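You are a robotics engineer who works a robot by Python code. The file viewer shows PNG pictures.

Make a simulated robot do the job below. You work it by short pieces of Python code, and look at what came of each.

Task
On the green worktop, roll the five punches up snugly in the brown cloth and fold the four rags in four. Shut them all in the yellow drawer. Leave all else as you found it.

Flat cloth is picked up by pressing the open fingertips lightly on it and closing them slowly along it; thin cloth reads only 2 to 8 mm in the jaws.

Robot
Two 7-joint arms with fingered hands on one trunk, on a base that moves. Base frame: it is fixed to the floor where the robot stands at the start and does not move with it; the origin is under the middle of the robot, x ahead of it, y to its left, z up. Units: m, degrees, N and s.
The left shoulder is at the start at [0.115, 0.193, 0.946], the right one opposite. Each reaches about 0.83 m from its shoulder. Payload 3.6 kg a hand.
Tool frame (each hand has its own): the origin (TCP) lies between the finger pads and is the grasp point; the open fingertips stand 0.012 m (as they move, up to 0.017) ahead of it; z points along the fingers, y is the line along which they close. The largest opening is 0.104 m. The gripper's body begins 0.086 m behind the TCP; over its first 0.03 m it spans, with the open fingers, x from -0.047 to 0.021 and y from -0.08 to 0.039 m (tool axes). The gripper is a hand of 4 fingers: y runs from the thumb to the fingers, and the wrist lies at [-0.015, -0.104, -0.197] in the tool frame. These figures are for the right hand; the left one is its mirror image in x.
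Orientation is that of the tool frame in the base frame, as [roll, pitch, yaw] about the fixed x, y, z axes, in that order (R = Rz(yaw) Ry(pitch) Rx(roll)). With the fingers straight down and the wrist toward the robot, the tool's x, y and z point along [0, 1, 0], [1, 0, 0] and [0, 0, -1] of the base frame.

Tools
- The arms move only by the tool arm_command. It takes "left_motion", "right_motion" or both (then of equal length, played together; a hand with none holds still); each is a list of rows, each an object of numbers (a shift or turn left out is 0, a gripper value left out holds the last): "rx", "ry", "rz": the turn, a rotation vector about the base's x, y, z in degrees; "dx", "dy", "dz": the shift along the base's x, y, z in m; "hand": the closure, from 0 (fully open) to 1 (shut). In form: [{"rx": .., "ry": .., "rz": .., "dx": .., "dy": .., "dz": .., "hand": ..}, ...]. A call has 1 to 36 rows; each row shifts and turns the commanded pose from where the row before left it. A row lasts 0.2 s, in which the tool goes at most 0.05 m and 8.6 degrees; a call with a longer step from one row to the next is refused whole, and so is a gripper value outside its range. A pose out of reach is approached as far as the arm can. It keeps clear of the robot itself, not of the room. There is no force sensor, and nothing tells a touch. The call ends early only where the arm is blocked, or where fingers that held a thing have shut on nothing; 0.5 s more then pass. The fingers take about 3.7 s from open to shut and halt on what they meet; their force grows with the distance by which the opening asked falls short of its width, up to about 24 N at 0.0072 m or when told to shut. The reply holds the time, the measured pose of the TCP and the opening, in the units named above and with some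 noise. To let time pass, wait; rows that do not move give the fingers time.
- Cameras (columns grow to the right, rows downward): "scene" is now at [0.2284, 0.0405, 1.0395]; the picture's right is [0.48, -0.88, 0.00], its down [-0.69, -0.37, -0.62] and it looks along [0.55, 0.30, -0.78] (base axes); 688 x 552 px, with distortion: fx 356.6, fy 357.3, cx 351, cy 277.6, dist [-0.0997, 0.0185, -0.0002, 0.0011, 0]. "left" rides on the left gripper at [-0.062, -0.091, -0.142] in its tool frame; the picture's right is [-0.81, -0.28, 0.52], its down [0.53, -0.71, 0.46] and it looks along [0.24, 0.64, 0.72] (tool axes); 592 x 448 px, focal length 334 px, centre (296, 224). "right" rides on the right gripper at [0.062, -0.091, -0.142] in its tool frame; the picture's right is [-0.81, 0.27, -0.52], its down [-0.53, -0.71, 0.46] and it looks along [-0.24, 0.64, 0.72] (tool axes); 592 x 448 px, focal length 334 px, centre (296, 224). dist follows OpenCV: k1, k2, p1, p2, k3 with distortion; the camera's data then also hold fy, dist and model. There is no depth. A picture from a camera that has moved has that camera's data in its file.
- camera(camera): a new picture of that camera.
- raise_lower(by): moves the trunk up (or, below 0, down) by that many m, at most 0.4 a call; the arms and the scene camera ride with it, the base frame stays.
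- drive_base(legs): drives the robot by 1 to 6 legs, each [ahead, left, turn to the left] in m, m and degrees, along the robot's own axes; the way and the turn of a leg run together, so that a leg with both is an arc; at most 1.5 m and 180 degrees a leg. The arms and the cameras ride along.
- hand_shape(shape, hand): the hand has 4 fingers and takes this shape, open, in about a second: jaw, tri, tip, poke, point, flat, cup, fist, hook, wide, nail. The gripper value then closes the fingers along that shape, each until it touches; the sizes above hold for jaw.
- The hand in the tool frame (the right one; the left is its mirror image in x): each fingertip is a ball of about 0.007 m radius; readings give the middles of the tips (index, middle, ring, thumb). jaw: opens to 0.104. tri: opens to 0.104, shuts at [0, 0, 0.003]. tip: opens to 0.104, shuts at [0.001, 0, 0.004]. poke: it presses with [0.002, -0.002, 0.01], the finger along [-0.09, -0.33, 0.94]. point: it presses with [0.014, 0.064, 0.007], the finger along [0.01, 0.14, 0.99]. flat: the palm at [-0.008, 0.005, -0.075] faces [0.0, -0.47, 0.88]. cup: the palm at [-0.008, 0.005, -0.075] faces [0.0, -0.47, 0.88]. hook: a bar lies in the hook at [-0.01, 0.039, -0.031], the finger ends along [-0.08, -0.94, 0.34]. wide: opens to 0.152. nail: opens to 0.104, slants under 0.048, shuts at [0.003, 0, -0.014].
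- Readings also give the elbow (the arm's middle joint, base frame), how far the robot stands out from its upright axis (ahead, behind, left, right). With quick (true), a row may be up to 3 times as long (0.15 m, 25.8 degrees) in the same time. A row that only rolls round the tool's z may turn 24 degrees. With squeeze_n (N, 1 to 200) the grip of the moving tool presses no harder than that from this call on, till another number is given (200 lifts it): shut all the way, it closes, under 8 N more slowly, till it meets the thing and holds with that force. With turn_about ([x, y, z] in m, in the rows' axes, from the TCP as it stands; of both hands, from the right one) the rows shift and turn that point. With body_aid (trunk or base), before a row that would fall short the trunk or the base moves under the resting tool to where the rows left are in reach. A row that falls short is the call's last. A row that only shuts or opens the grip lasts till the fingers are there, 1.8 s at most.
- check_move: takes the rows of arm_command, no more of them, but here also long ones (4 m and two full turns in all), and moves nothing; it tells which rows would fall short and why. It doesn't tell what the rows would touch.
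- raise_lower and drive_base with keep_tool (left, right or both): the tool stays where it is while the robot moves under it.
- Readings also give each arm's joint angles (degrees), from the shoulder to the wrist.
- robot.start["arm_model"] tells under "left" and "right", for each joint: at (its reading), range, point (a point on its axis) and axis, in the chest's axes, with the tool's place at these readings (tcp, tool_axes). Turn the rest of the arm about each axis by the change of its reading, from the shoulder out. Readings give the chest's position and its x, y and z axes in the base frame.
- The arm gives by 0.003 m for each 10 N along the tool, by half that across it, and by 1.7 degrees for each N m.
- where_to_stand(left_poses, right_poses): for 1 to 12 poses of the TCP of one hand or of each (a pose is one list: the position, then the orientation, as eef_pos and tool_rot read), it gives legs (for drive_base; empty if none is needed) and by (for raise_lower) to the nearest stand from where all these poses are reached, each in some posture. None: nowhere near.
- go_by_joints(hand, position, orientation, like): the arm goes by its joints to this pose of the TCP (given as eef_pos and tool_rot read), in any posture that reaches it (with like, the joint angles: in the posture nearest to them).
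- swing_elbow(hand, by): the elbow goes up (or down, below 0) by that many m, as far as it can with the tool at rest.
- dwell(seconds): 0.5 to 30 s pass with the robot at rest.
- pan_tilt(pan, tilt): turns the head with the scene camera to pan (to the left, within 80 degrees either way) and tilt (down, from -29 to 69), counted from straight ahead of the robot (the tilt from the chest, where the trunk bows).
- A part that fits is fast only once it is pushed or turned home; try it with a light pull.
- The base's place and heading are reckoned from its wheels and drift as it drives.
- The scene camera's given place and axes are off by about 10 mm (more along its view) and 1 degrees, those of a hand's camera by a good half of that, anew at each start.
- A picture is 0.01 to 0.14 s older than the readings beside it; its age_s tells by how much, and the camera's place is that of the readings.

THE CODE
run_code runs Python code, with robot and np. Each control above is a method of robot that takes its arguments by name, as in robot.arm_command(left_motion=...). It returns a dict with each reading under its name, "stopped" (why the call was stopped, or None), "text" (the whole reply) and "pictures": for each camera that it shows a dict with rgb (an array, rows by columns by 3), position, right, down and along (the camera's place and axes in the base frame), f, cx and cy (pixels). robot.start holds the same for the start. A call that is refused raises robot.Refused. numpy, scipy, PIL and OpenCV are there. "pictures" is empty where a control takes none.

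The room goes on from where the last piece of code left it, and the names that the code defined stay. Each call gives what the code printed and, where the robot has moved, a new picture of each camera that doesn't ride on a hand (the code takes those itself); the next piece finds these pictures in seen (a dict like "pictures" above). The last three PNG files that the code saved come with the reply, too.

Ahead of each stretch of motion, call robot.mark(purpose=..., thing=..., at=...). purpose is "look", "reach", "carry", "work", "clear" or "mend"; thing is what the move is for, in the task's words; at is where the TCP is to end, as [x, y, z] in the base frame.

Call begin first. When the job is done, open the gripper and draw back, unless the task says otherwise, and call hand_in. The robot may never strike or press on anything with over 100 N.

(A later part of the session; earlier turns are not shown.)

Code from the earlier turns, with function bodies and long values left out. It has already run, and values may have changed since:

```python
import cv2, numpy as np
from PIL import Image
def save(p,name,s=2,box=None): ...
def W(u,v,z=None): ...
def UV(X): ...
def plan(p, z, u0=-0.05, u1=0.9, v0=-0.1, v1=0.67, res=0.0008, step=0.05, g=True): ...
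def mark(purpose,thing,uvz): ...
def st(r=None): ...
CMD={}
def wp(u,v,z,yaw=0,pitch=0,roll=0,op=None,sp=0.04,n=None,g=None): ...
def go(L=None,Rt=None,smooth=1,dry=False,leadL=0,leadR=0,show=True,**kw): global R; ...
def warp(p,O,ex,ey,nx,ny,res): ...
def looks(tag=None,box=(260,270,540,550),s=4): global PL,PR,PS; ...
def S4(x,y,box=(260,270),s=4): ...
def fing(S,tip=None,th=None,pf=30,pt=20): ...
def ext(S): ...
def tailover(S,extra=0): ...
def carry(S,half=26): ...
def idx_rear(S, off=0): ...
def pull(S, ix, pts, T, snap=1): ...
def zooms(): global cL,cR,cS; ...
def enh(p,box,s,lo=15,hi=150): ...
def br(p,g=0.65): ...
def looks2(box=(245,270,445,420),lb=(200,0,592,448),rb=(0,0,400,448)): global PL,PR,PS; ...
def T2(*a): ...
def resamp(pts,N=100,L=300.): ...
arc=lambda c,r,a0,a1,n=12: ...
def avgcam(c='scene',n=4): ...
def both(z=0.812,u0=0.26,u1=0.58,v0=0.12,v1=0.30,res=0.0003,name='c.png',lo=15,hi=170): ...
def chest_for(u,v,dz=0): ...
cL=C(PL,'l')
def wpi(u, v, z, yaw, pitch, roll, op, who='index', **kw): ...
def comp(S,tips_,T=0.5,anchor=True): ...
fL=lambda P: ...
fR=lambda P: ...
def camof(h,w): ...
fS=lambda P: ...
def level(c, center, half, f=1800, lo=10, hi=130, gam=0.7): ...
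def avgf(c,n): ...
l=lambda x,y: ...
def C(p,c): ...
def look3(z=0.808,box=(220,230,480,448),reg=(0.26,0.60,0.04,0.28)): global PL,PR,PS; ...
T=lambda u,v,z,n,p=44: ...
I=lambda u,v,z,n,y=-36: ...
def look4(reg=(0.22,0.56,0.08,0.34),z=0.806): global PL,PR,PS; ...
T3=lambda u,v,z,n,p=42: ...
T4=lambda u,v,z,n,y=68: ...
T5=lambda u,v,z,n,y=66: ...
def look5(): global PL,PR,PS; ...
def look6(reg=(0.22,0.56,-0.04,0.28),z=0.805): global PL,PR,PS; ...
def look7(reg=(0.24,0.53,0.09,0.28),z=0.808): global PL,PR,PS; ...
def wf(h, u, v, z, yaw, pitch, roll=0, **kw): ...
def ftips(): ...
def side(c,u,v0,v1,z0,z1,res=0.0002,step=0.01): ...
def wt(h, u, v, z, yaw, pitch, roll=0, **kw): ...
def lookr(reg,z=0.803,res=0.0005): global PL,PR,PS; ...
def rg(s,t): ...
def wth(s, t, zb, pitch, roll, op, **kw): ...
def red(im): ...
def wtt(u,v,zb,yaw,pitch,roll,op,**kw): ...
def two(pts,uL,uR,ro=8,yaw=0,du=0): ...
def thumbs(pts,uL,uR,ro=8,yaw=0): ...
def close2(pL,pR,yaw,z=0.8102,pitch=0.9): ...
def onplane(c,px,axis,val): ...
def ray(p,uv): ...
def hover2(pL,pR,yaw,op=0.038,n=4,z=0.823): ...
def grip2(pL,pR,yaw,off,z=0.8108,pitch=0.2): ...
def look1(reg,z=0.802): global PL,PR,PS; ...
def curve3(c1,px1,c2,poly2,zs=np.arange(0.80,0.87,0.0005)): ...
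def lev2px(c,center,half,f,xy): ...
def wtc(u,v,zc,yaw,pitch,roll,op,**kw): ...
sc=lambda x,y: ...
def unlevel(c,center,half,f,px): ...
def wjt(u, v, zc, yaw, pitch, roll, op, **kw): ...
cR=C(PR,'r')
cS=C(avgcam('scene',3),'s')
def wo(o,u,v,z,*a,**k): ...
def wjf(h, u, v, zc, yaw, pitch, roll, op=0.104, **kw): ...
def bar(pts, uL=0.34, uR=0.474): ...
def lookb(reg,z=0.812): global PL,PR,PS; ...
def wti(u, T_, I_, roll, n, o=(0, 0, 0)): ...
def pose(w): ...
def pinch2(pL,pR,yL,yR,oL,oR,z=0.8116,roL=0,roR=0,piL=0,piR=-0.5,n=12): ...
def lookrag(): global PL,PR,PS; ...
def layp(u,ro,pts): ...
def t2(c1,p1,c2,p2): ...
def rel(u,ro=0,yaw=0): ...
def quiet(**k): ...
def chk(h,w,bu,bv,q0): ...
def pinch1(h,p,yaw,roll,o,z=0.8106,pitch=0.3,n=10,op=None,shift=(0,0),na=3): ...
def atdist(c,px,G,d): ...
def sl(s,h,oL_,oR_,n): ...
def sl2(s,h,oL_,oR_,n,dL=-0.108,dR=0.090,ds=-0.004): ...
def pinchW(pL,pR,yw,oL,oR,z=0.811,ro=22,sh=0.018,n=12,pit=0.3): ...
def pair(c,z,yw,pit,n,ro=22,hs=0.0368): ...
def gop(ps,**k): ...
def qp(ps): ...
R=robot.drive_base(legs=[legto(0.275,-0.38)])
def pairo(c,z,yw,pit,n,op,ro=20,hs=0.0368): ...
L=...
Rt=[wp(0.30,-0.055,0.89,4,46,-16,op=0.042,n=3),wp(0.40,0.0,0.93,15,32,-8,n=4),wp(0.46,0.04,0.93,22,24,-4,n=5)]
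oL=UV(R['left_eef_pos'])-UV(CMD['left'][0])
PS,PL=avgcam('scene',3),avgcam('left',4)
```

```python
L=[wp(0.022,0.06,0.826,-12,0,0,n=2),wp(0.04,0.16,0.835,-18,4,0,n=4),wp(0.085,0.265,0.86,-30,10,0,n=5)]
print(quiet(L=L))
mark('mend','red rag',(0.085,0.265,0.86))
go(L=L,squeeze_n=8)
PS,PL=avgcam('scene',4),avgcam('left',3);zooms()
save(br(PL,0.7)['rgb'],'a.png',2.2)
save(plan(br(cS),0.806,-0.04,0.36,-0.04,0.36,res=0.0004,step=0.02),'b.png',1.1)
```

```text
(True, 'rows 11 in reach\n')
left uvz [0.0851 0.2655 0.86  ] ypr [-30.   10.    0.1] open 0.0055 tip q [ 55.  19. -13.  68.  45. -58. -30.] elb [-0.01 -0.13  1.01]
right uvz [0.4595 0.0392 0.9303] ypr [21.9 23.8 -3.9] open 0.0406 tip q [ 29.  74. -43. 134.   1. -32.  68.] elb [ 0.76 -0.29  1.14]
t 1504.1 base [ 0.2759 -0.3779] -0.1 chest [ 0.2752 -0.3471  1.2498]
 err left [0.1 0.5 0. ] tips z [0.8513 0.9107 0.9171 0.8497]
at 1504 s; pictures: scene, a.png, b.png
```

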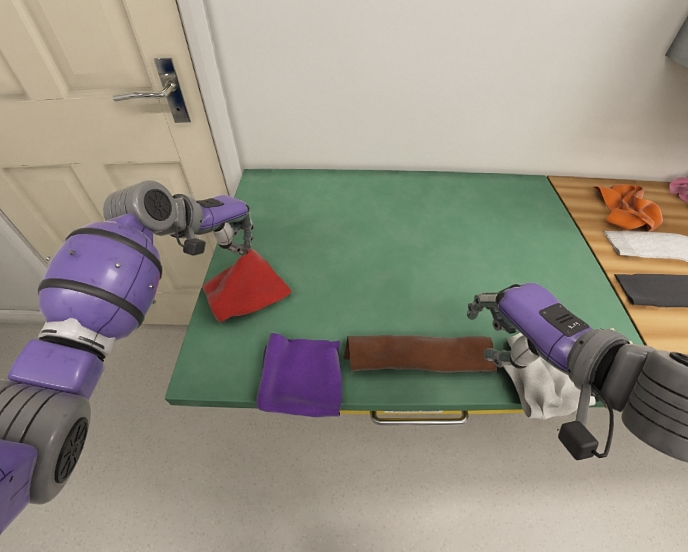

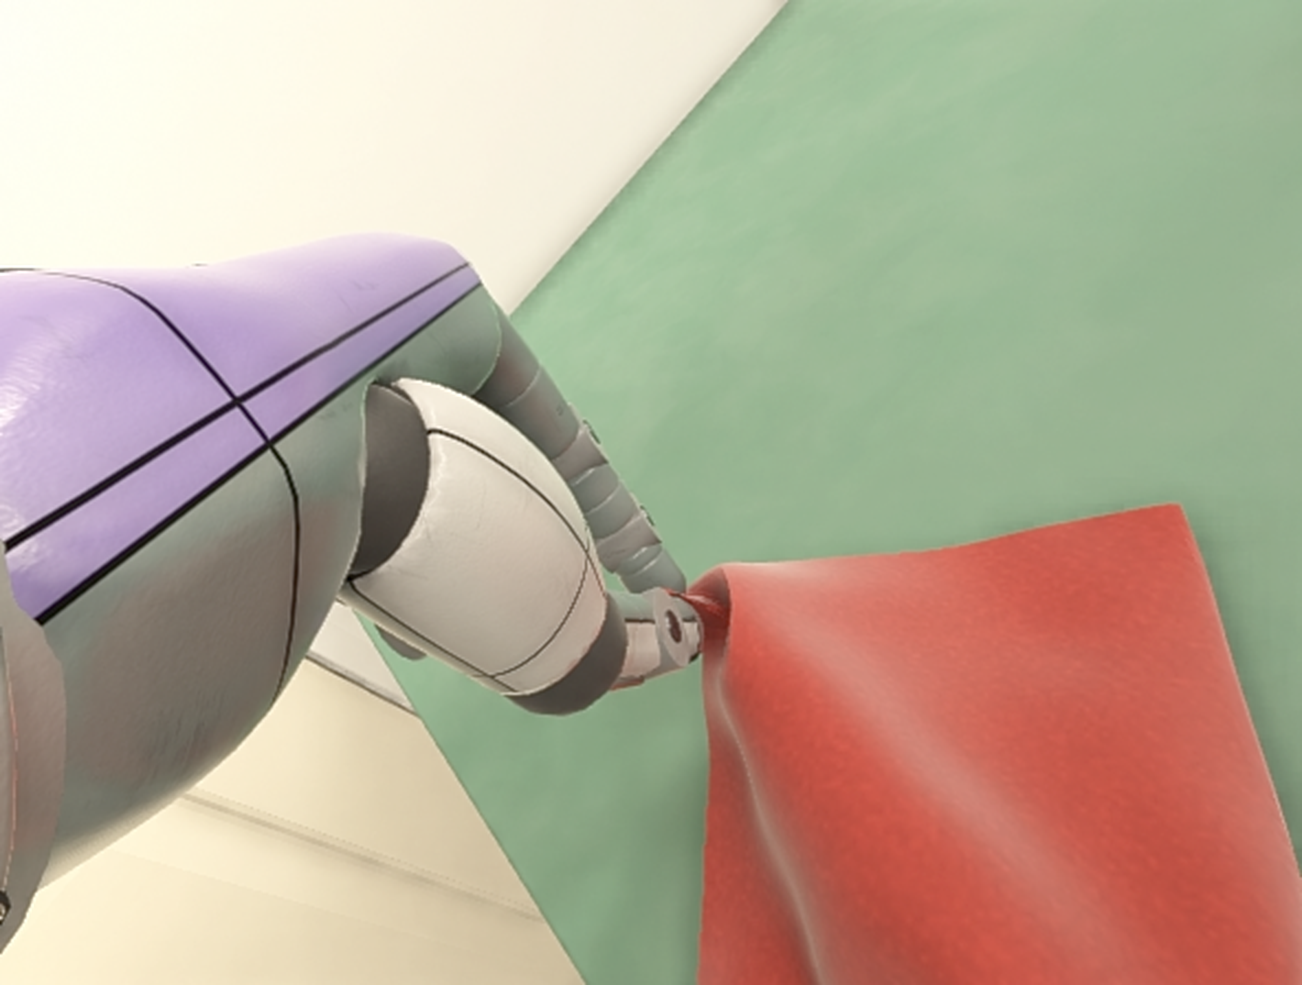

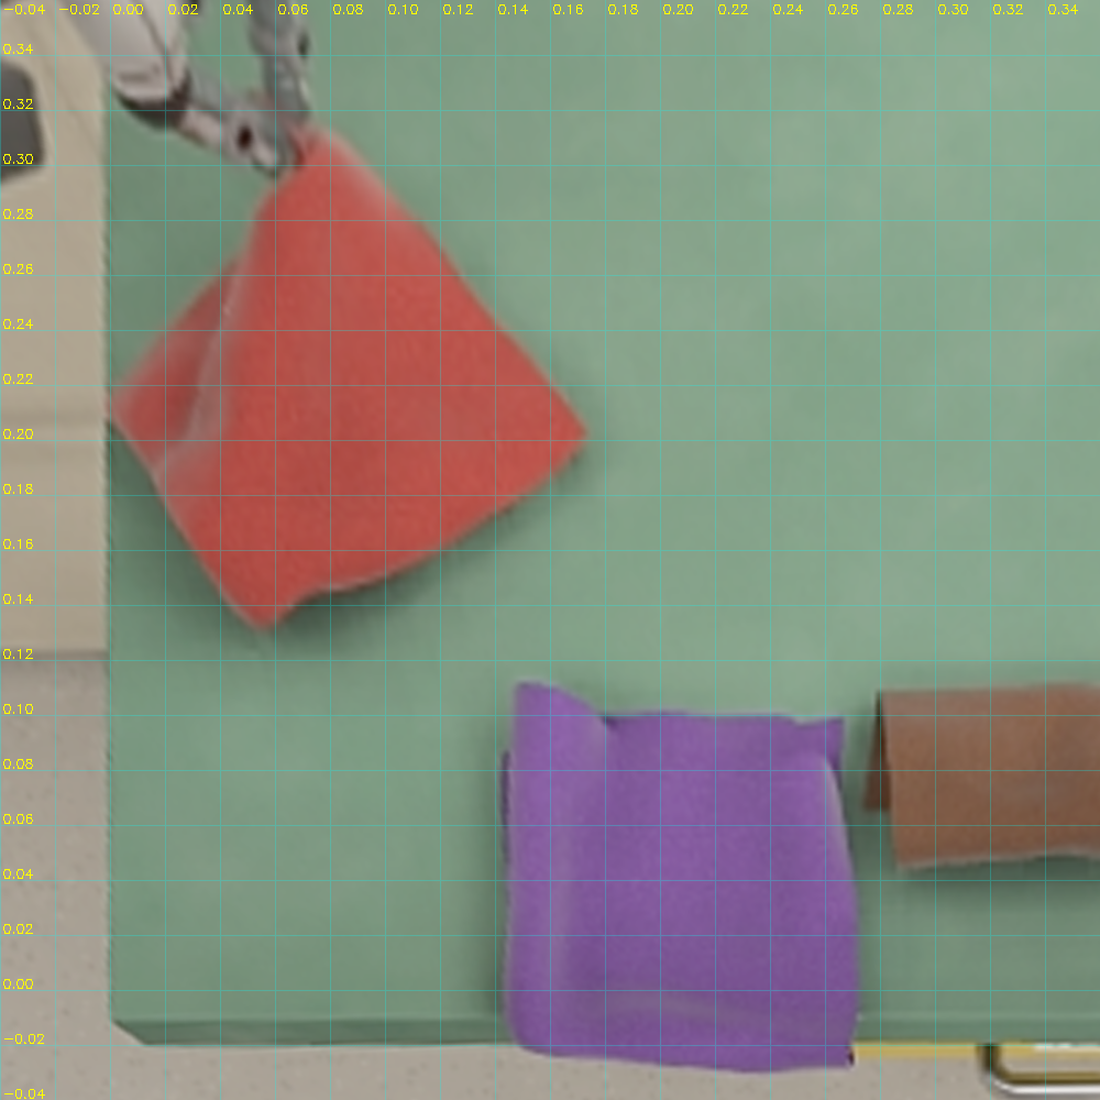

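```python
L=[wp(0.11,0.25,0.96,-36,22,-4,n=4),wp(0.16,0.235,1.07,-42,38,-4,n=4),wp(0.22,0.22,1.16,-46,50,0,n=4)]
print(quiet(L=L))
mark('mend','red rag',(0.22,0.22,1.16))
go(L=L,squeeze_n=8)
```

```text
(True, 'rows 12 in reach\n')
left uvz [0.2199 0.2198 1.1599] ypr [-45.9  50.2   0.3] open 0.0055 tip q [ 55.  14.  -6. 106.  61. -58. -25.] elb [ 0.01 -0.13  1.01]
right uvz [0.4594 0.0391 0.9305] ypr [21.9 23.8 -3.9] open 0.0406 tip q [ 29.  74. -43. 134.   1. -32.  68.] elb [ 0.76 -0.29  1.14]
t 1506.9 base [ 0.2759 -0.3779] -0.1 chest [ 0.2752 -0.3471  1.2499]
 err left [-0.1 -0.2 -0.1] tips z [1.1549 1.1892 1.1916 1.1461]
at 1507 s; pictures: scene
```

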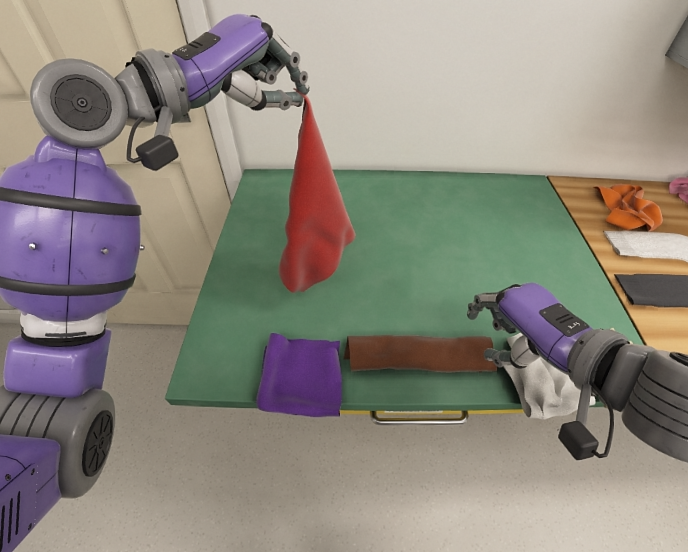

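```python
PS,PL,PR=avgcam('scene',4),avgcam('left',2),avgcam('right',2);zooms()
save(np.hstack([br(PL)['rgb'],br(PR)['rgb']]),'a.png',1.4)
save(br(PS)['rgb'],'c.png',4,(170,70,400,340))
```

```text
at 1513 s; pictures: a.png, c.png
```

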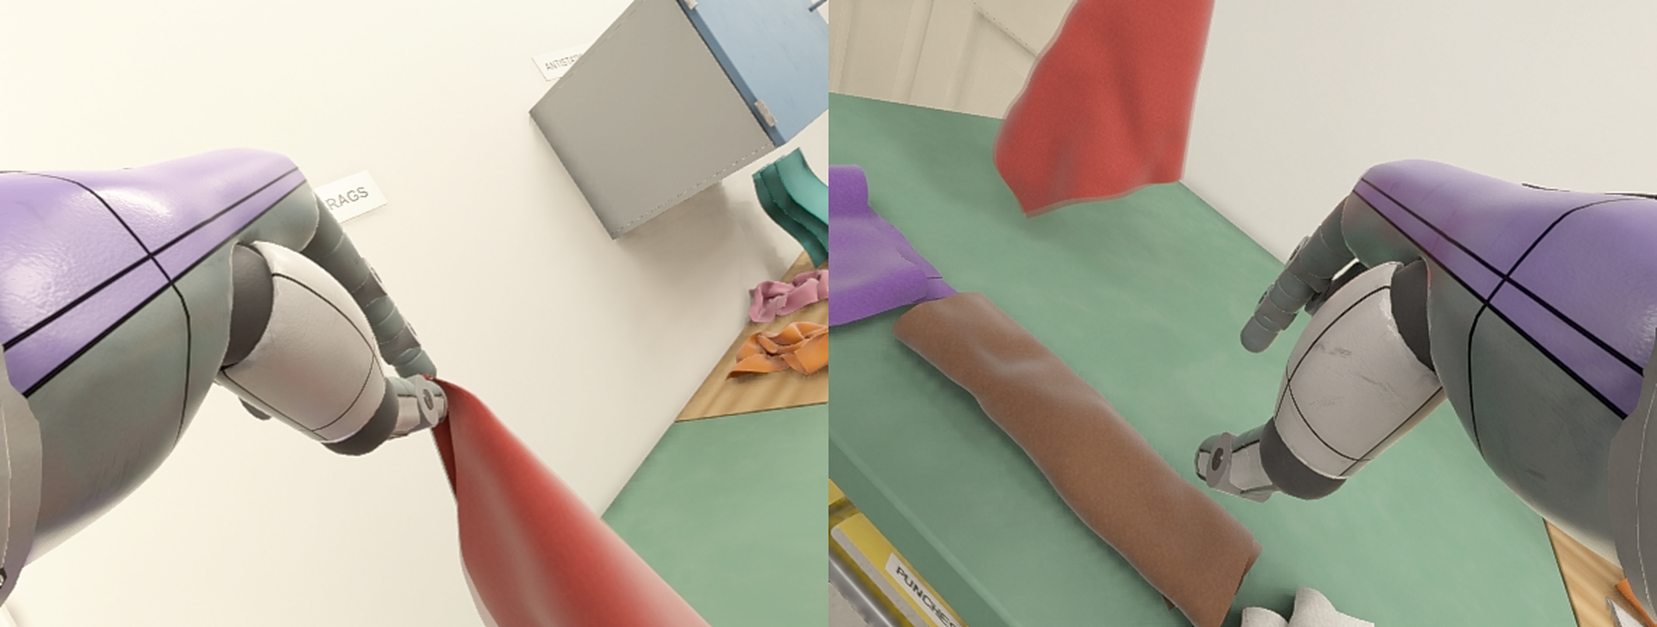

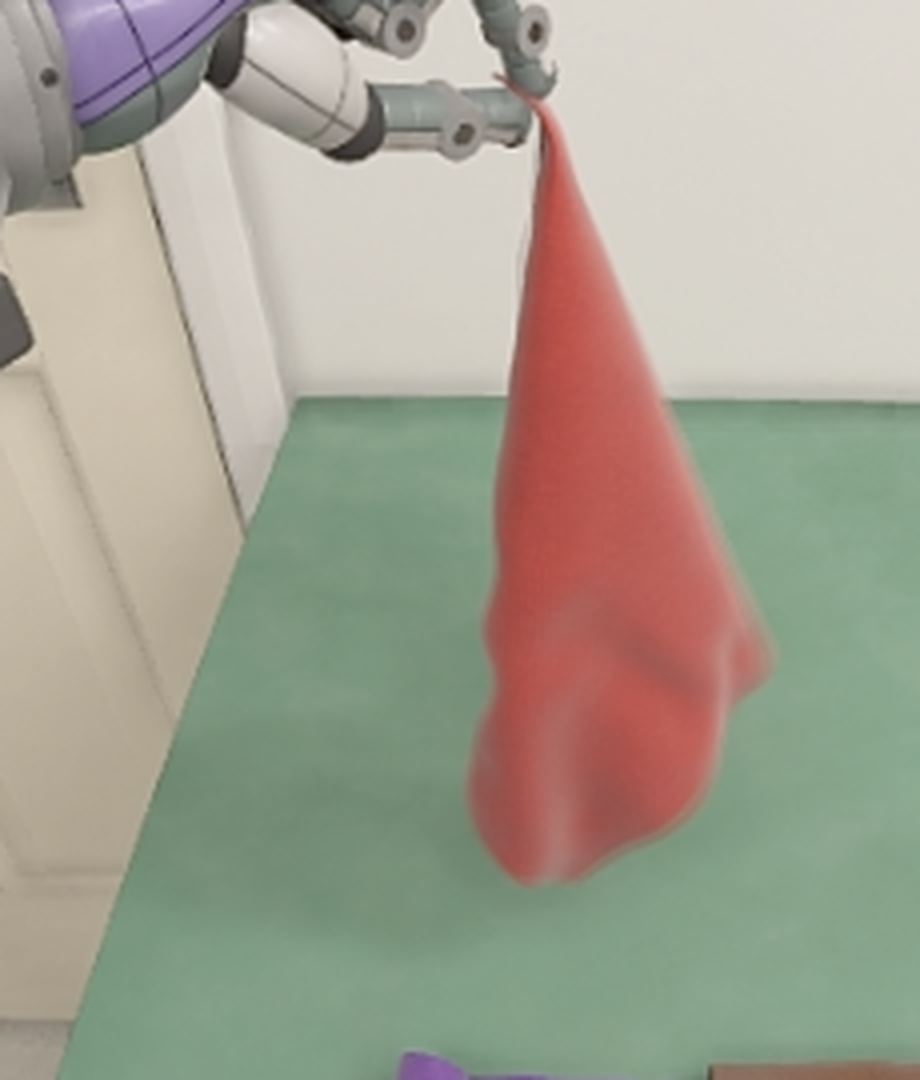

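```python
PS,PR=avgcam('scene',1),avgcam('right',1);zooms()
save(br(PR)['rgb'],'a.png',5,(90,0,310,180))
save(br(PS)['rgb'],'c.png',7,(265,170,380,305))
```

```text
at 1514 s; pictures: a.png, c.png
```

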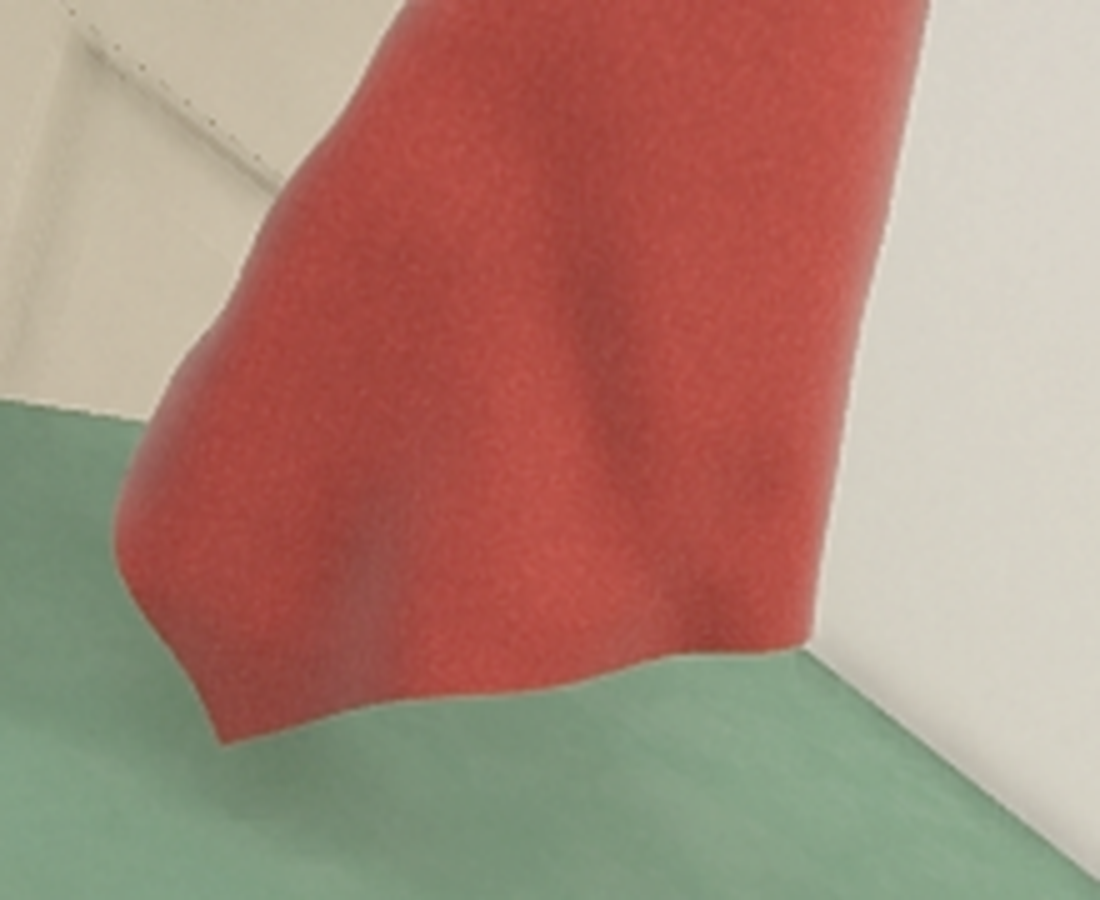

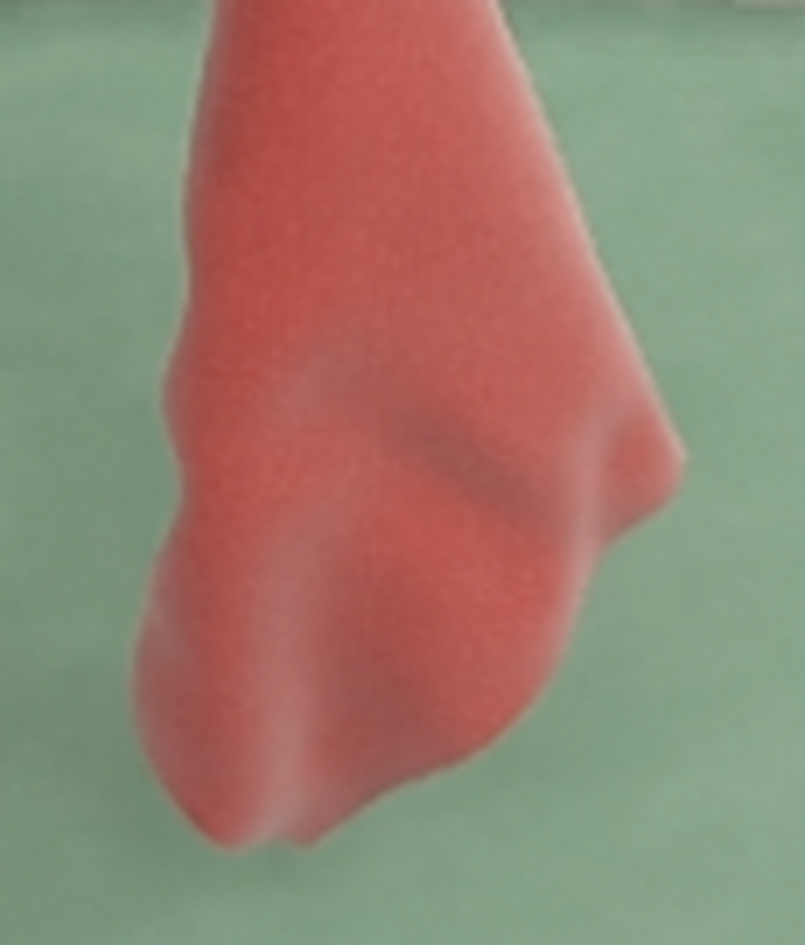

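```python
G=np.array(R['left_eef_pos'])
for ps_,pr_ in [((362.9,236),(251.6,128.4)),((309,290.7),(134.6,148.8)),((285,268),(113,106))]:
    X,e=t2(cS,ps_,cR,pr_);print(X,e,round(np.linalg.norm(W(*X)-G),3))
```

```text
[0.304 0.234 0.92 ] 0.0022 0.255
[0.21  0.189 0.826] 0.001 0.335
[0.163 0.201 0.856] 0.0233 0.31
at 1514 s; pictures: none, as the robot has not moved
```

```python
Rt=[wp(0.44,0.14,0.96,18,20,-26,op=0.058,n=4),wp(0.385,0.245,0.975,15,16,-48,op=0.074,n=4),wp(0.36,0.255,0.968,15,15,-50,op=0.078,n=2)]
print(quiet(Rt=Rt))
mark('reach','red rag',(0.29,0.24,0.935))
go(Rt=Rt,squeeze_n=7)
PS,PR=avgcam('scene',1),avgcam('right',1);zooms();ftips()
save(br(PR)['rgb'],'a.png',2.4)
save(br(PS)['rgb'],'c.png',5,(265,140,465,305))
```

```text
(True, 'rows 10 in reach\n')
left uvz [0.2202 0.2202 1.1604] ypr [-45.9  50.3   0.3] open 0.0055 tip q [ 55.  14.  -6. 105.  61. -58. -25.] elb [ 0.01 -0.13  1.01]
right uvz [0.36   0.2549 0.9679] ypr [ 15.  15. -50.] open 0.0789 tip q [ 74.  35. -57.  63. 123. -37. -19.] elb [ 0.63 -0.11  1.09]
t 1517.1 base [ 0.2759 -0.3779] -0.1 chest [ 0.2753 -0.3475  1.2504]
 err right [ 0.  -0.1 -0.1] tips z [0.9705 0.9831 0.9751 0.9463]
left [[0.2255, 0.2219, 1.1624], [0.1813, 0.1936, 1.1966], [0.1643, 0.2011, 1.199], [0.2178, 0.2171, 1.1536]]
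right [[0.3453, 0.297, 0.9775], [0.4025, 0.2574, 0.9901], [0.4196, 0.2596, 0.9821], [0.3691, 0.2112, 0.9533]]
at 1517 s; pictures: scene, a.png, c.png
```

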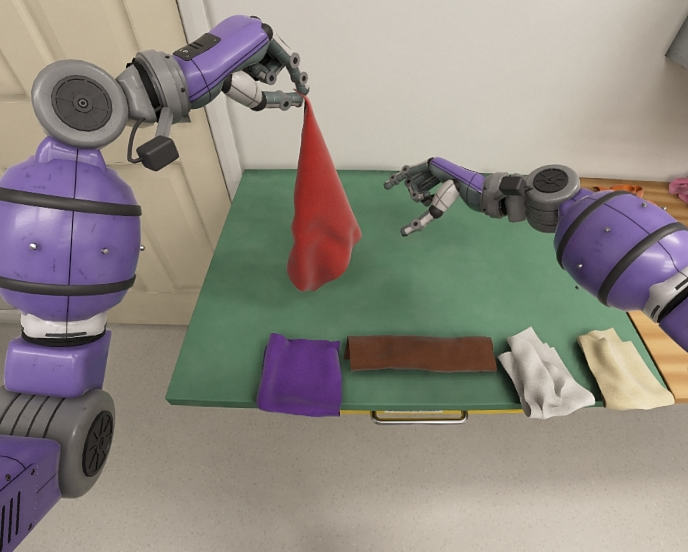

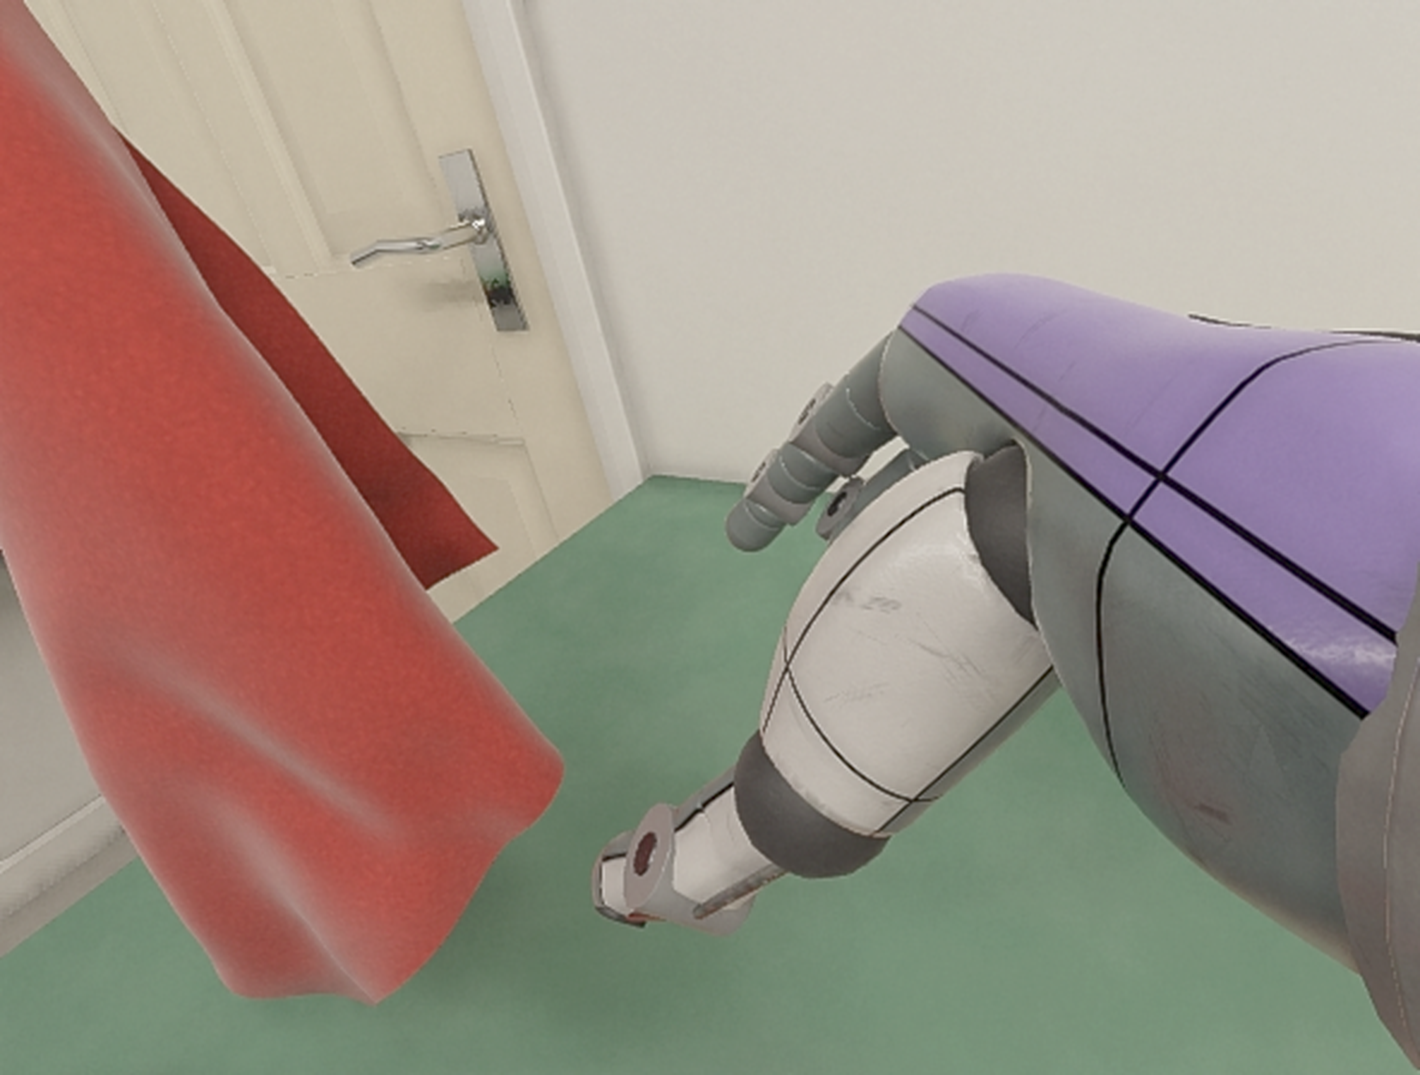

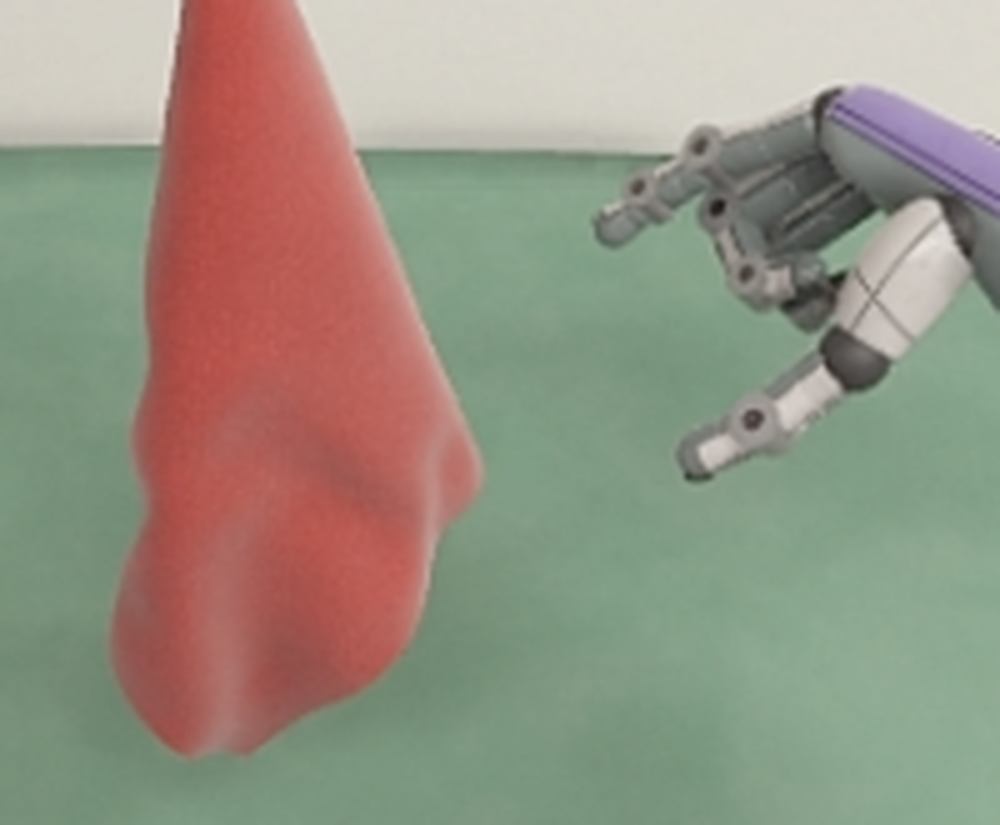

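```python
G=np.array(R['left_eef_pos'])
ims=[]
for i in range(4):
    PR=avgcam('right',1);ims.append(br(PR)['rgb'][150:380,120:300])
zooms()
Image.fromarray(np.hstack(ims)).resize((720*3,230*3),Image.LANCZOS).save('a.png')
for d in (0.23,0.245,0.26): print(d,atdist(cR,(497/2.4,548/2.4),G,d))
print(UV(cR['position']))
```

```text
0.23 [array([0.42 , 0.177, 1.054]), array([0.218, 0.305, 0.946])]
0.245 [array([0.439, 0.165, 1.064]), array([0.199, 0.317, 0.936])]
0.26 [array([0.456, 0.154, 1.074]), array([0.182, 0.328, 0.927])]
[0.461  0.1509 1.0763]
at 1517 s; pictures: none, as the robot has not moved
```

```python
L=[wp(0.275,0.185,1.18,-76,48,-4,n=10)]
Rt=[wp(0.385,0.275,0.99,12,15,-50,op=0.062,n=10)]
print(quiet(L=L,Rt=Rt))
mark('mend','red rag',(0.275,0.185,1.18))
go(L=L,Rt=Rt,squeeze_n=8,smooth=3)
```

```text
(True, 'rows 10 in reach\n')
left uvz [0.2751 0.1843 1.1801] ypr [-76.   47.9  -3.6] open 0.0052 tip q [ 67.  13. -10.  91.  86. -72. -42.] elb [ 0.02 -0.09  1.05]
right uvz [0.384  0.2747 0.9904] ypr [ 12.  15. -50.] open 0.0623 tip q [ 77.  36. -58.  61. 124. -37. -18.] elb [ 0.63 -0.1   1.11]
t 1519.7 base [ 0.2759 -0.3779] -0.1 chest [ 0.2752 -0.3473  1.2499]
 err left [ 0.1 -0.7  0.1] tips z [1.1747 1.2115 1.2149 1.1662]
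 err right [-1.  -0.3  0.4] tips z [0.991  1.0045 0.9976 0.9717]
at 1520 s; pictures: scene
```

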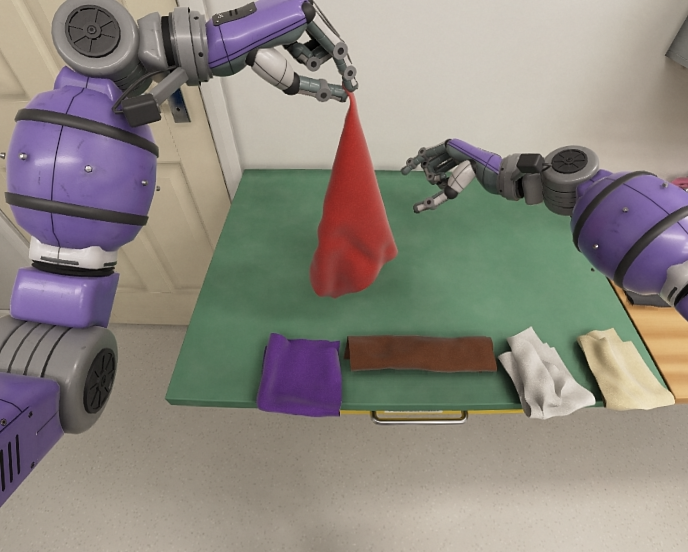

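```python
PS,PR=avgcam('scene',1),avgcam('right',1);zooms();ftips()
save(br(PR)['rgb'],'a.png',2.4)
save(br(PS)['rgb'],'c.png',5,(285,110,485,305))
```

```text
left [[0.2807, 0.1833, 1.1817], [0.2302, 0.1772, 1.2185], [0.2187, 0.1915, 1.2219], [0.2732, 0.1833, 1.1732]]
right [[0.373, 0.3092, 0.998], [0.4268, 0.2742, 1.0115], [0.4436, 0.2763, 1.0046], [0.3905, 0.2378, 0.9787]]
at 1522 s; pictures: a.png, c.png
```

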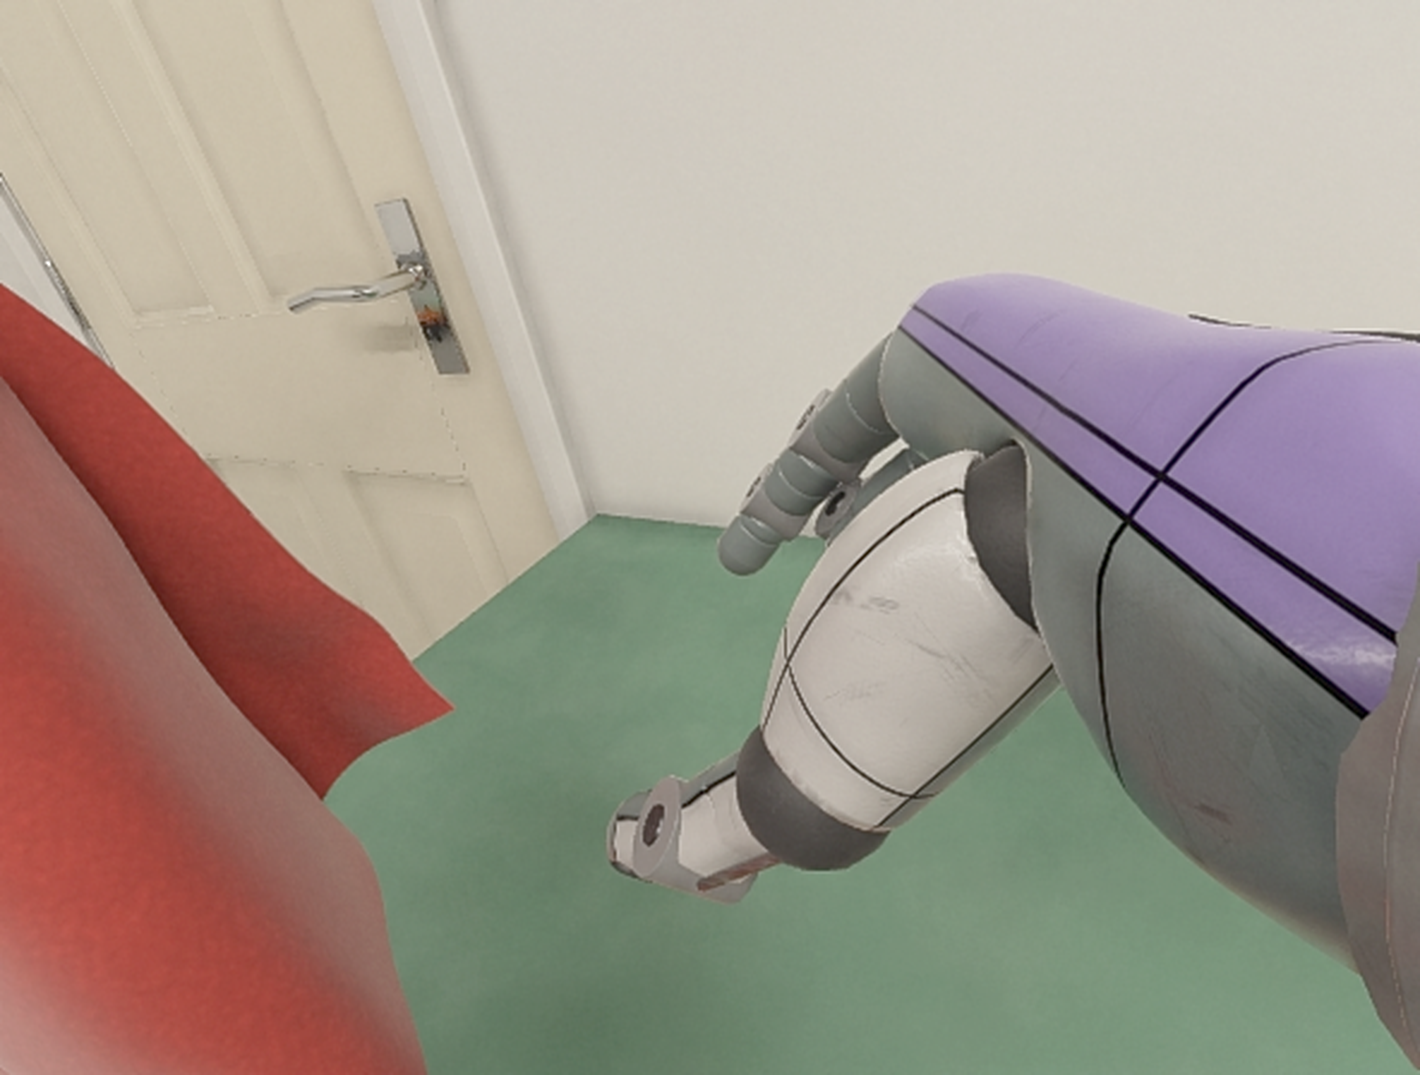

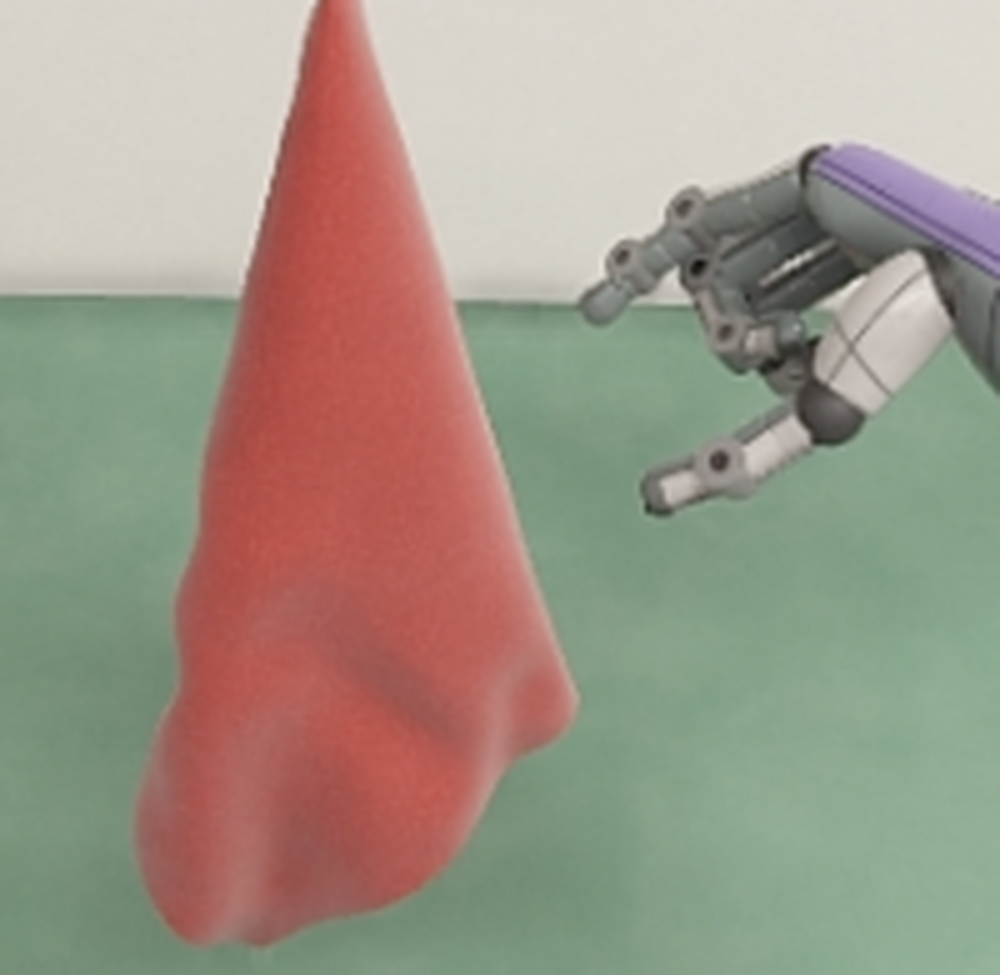

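```python
G=np.array(R['left_eef_pos']);g=UV(G)
for d in (0.22,0.235,0.25,0.265):
    X=atdist(cR,(455/2.4,710/2.4),G,d)[1];r=X-g
    print(d,X,'rad',round(np.hypot(*r[:2]),3),'ang',round(np.degrees(np.arctan2(r[1],r[0]))),'dz',round(r[2],3))
for d,X in [(0.23,[0.218,0.305,0.946]),(0.245,[0.199,0.317,0.936]),(0.26,[0.182,0.328,0.927])]:
    r=np.array(X)-[0.22,0.22,1.16];print('before',d,round(np.hypot(*r[:2]),3),round(np.degrees(np.arctan2(r[1],r[0]))),round(r[2],3))
print('fold',atdist(cS,(285+577/5,110+705/5),G,0.255))
print('low edge',atdist(cR,(327/2.4,797/2.4),G,0.252),'up edge',atdist(cR,(375/2.4,615/2.4),G,0.215))
```

```text
0.22 [0.312 0.253 0.975] rad 0.078 ang 62 dz -0.205
0.235 [0.292 0.264 0.96 ] rad 0.081 ang 78 dz -0.22
0.25 [0.274 0.273 0.946] rad 0.089 ang 91 dz -0.234
0.265 [0.258 0.282 0.934] rad 0.099 ang 100 dz -0.246
before 0.23 0.085 91 -0.214
before 0.245 0.099 102 -0.224
before 0.26 0.114 109 -0.233
fold [array([ 0.311, -0.068,  1.189]), array([0.36, 0.18, 0.94])]
low edge [array([0.519, 0.153, 1.127]), array([0.248, 0.236, 0.935])] up edge [array([0.472, 0.169, 1.094]), array([0.26 , 0.27 , 0.984])]
at 1522 s; pictures: none, as the robot has not moved
```

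```python
c1=cR;px1=(455/2.4,710/2.4)
Rt=[wp(0.318,0.272,0.985,20,15,-44,op=0.056,n=5)]
print(quiet(Rt=Rt))
mark('reach','red rag',(0.27,0.26,0.962))
go(Rt=Rt,squeeze_n=7,smooth=2)
PS,PR=avgcam('scene',1),avgcam('right',1);zooms();ftips()
save(br(PR)['rgb'],'a.png',2.4)
save(br(PS)['rgb'],'c.png',5,(285,110,485,305))
```

```text
(True, 'rows 5 in reach\n')
left uvz [0.2752 0.1844 1.1809] ypr [-76.   48.   -3.7] open 0.0052 tip q [ 67.  13. -10.  91.  86. -72. -42.] elb [ 0.02 -0.09  1.05]
right uvz [0.3174 0.2721 0.9854] ypr [ 20.1  15.2 -44.2] open 0.0557 tip q [ 82.  30. -65.  60. 120. -36. -17.] elb [ 0.6  -0.07  1.12]
t 1523.0 base [ 0.2759 -0.3779] -0.1 chest [ 0.2752 -0.3472  1.2501]
 err right [-0.6  0.1  0.4] tips z [0.9844 1.0034 0.9988 0.9664]
left [[0.2808, 0.1834, 1.1826], [0.2303, 0.1772, 1.2192], [0.2188, 0.1914, 1.2227], [0.2733, 0.1834, 1.174]]
right [[0.3027, 0.3026, 0.9914], [0.3579, 0.2756, 1.0104], [0.3746, 0.2801, 1.0058], [0.3266, 0.2391, 0.9734]]
at 1523 s; pictures: scene, a.png, c.png
```

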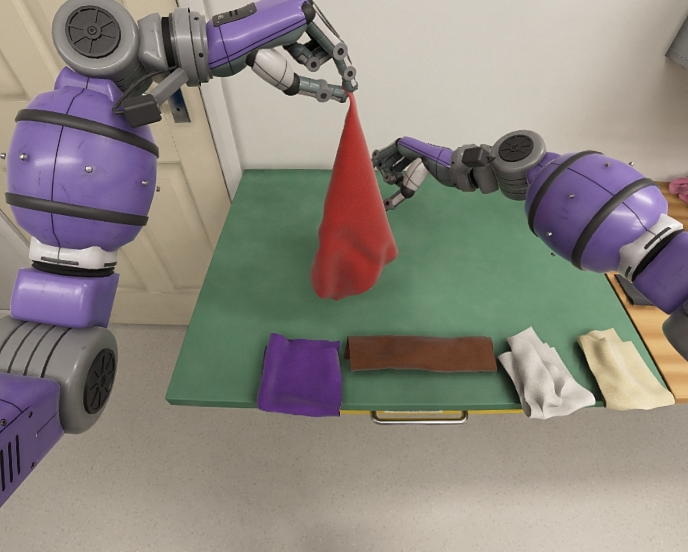

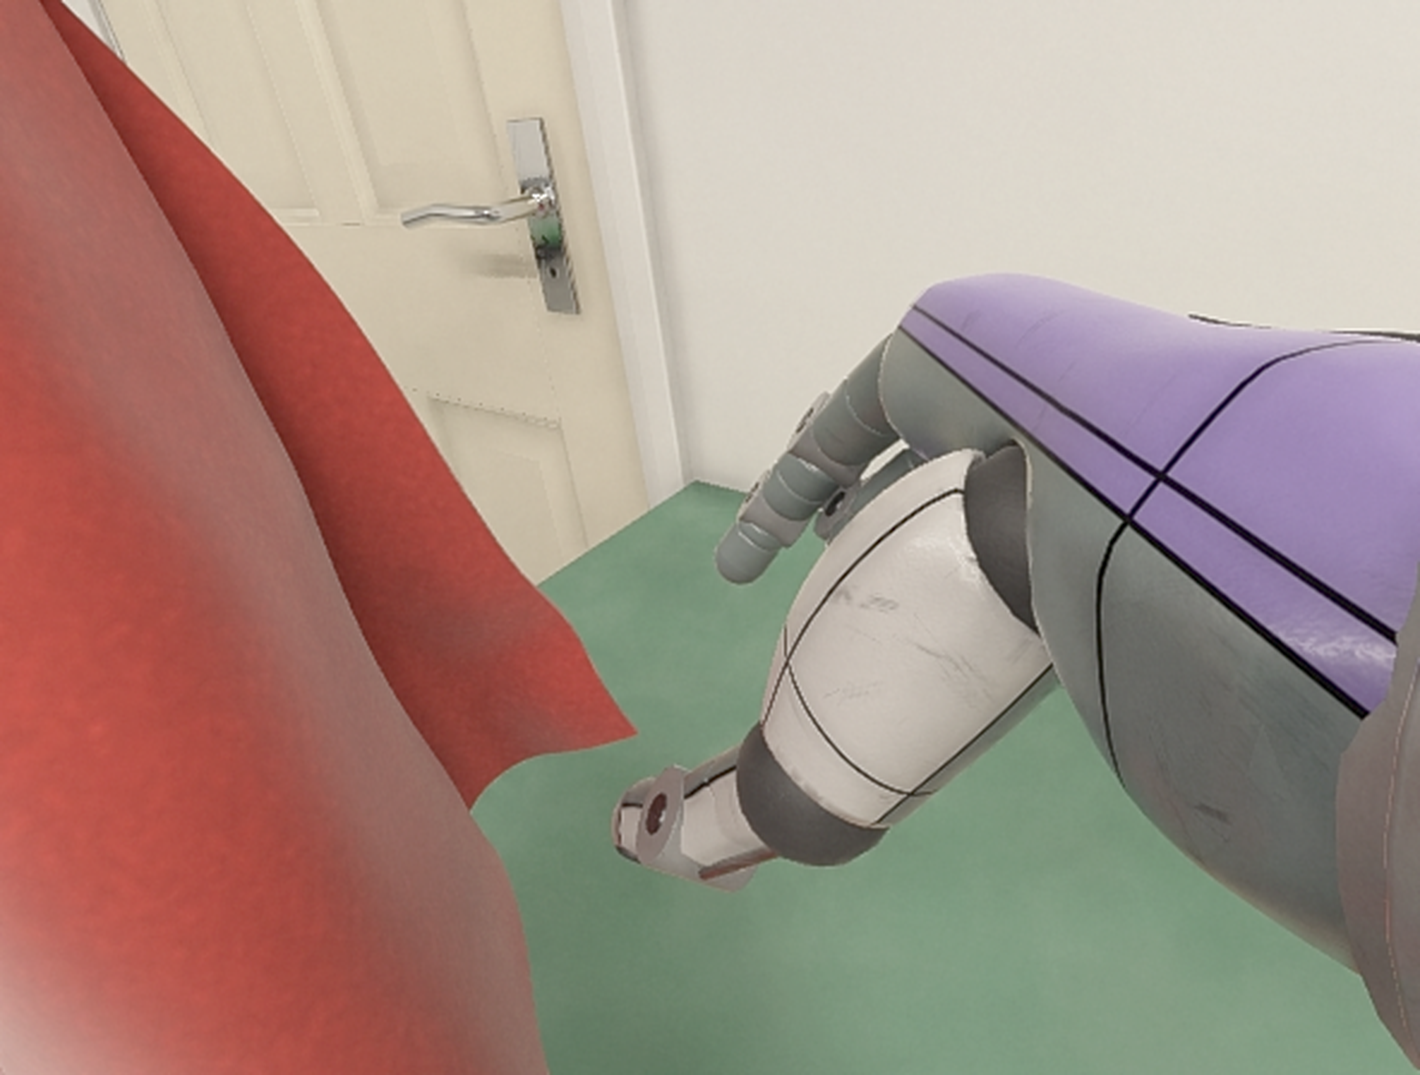

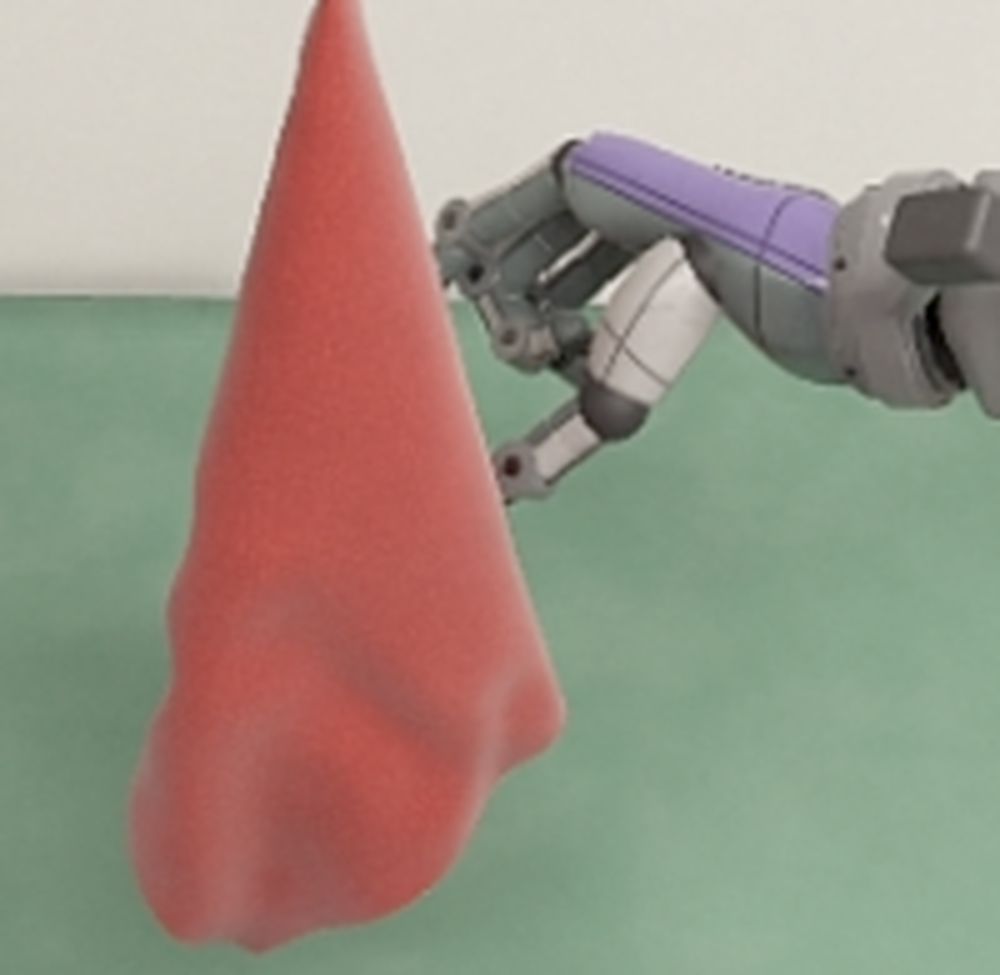

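```python
for p1,p2 in [((455,710),(638,734)),((375,618),(565,617)),((365,750),(525,760))]:
    X,e=t2(c1,np.array(p1)/2.4,cR,np.array(p2)/2.4);print(X,e,round(np.linalg.norm(W(*X)-G),3))
```

```text
[0.304 0.258 0.969] 0.0004 0.225
[0.292 0.255 0.999] 0.0003 0.195
[0.28  0.241 0.962] 0.001 0.225
at 1523 s; pictures: none, as the robot has not moved
```

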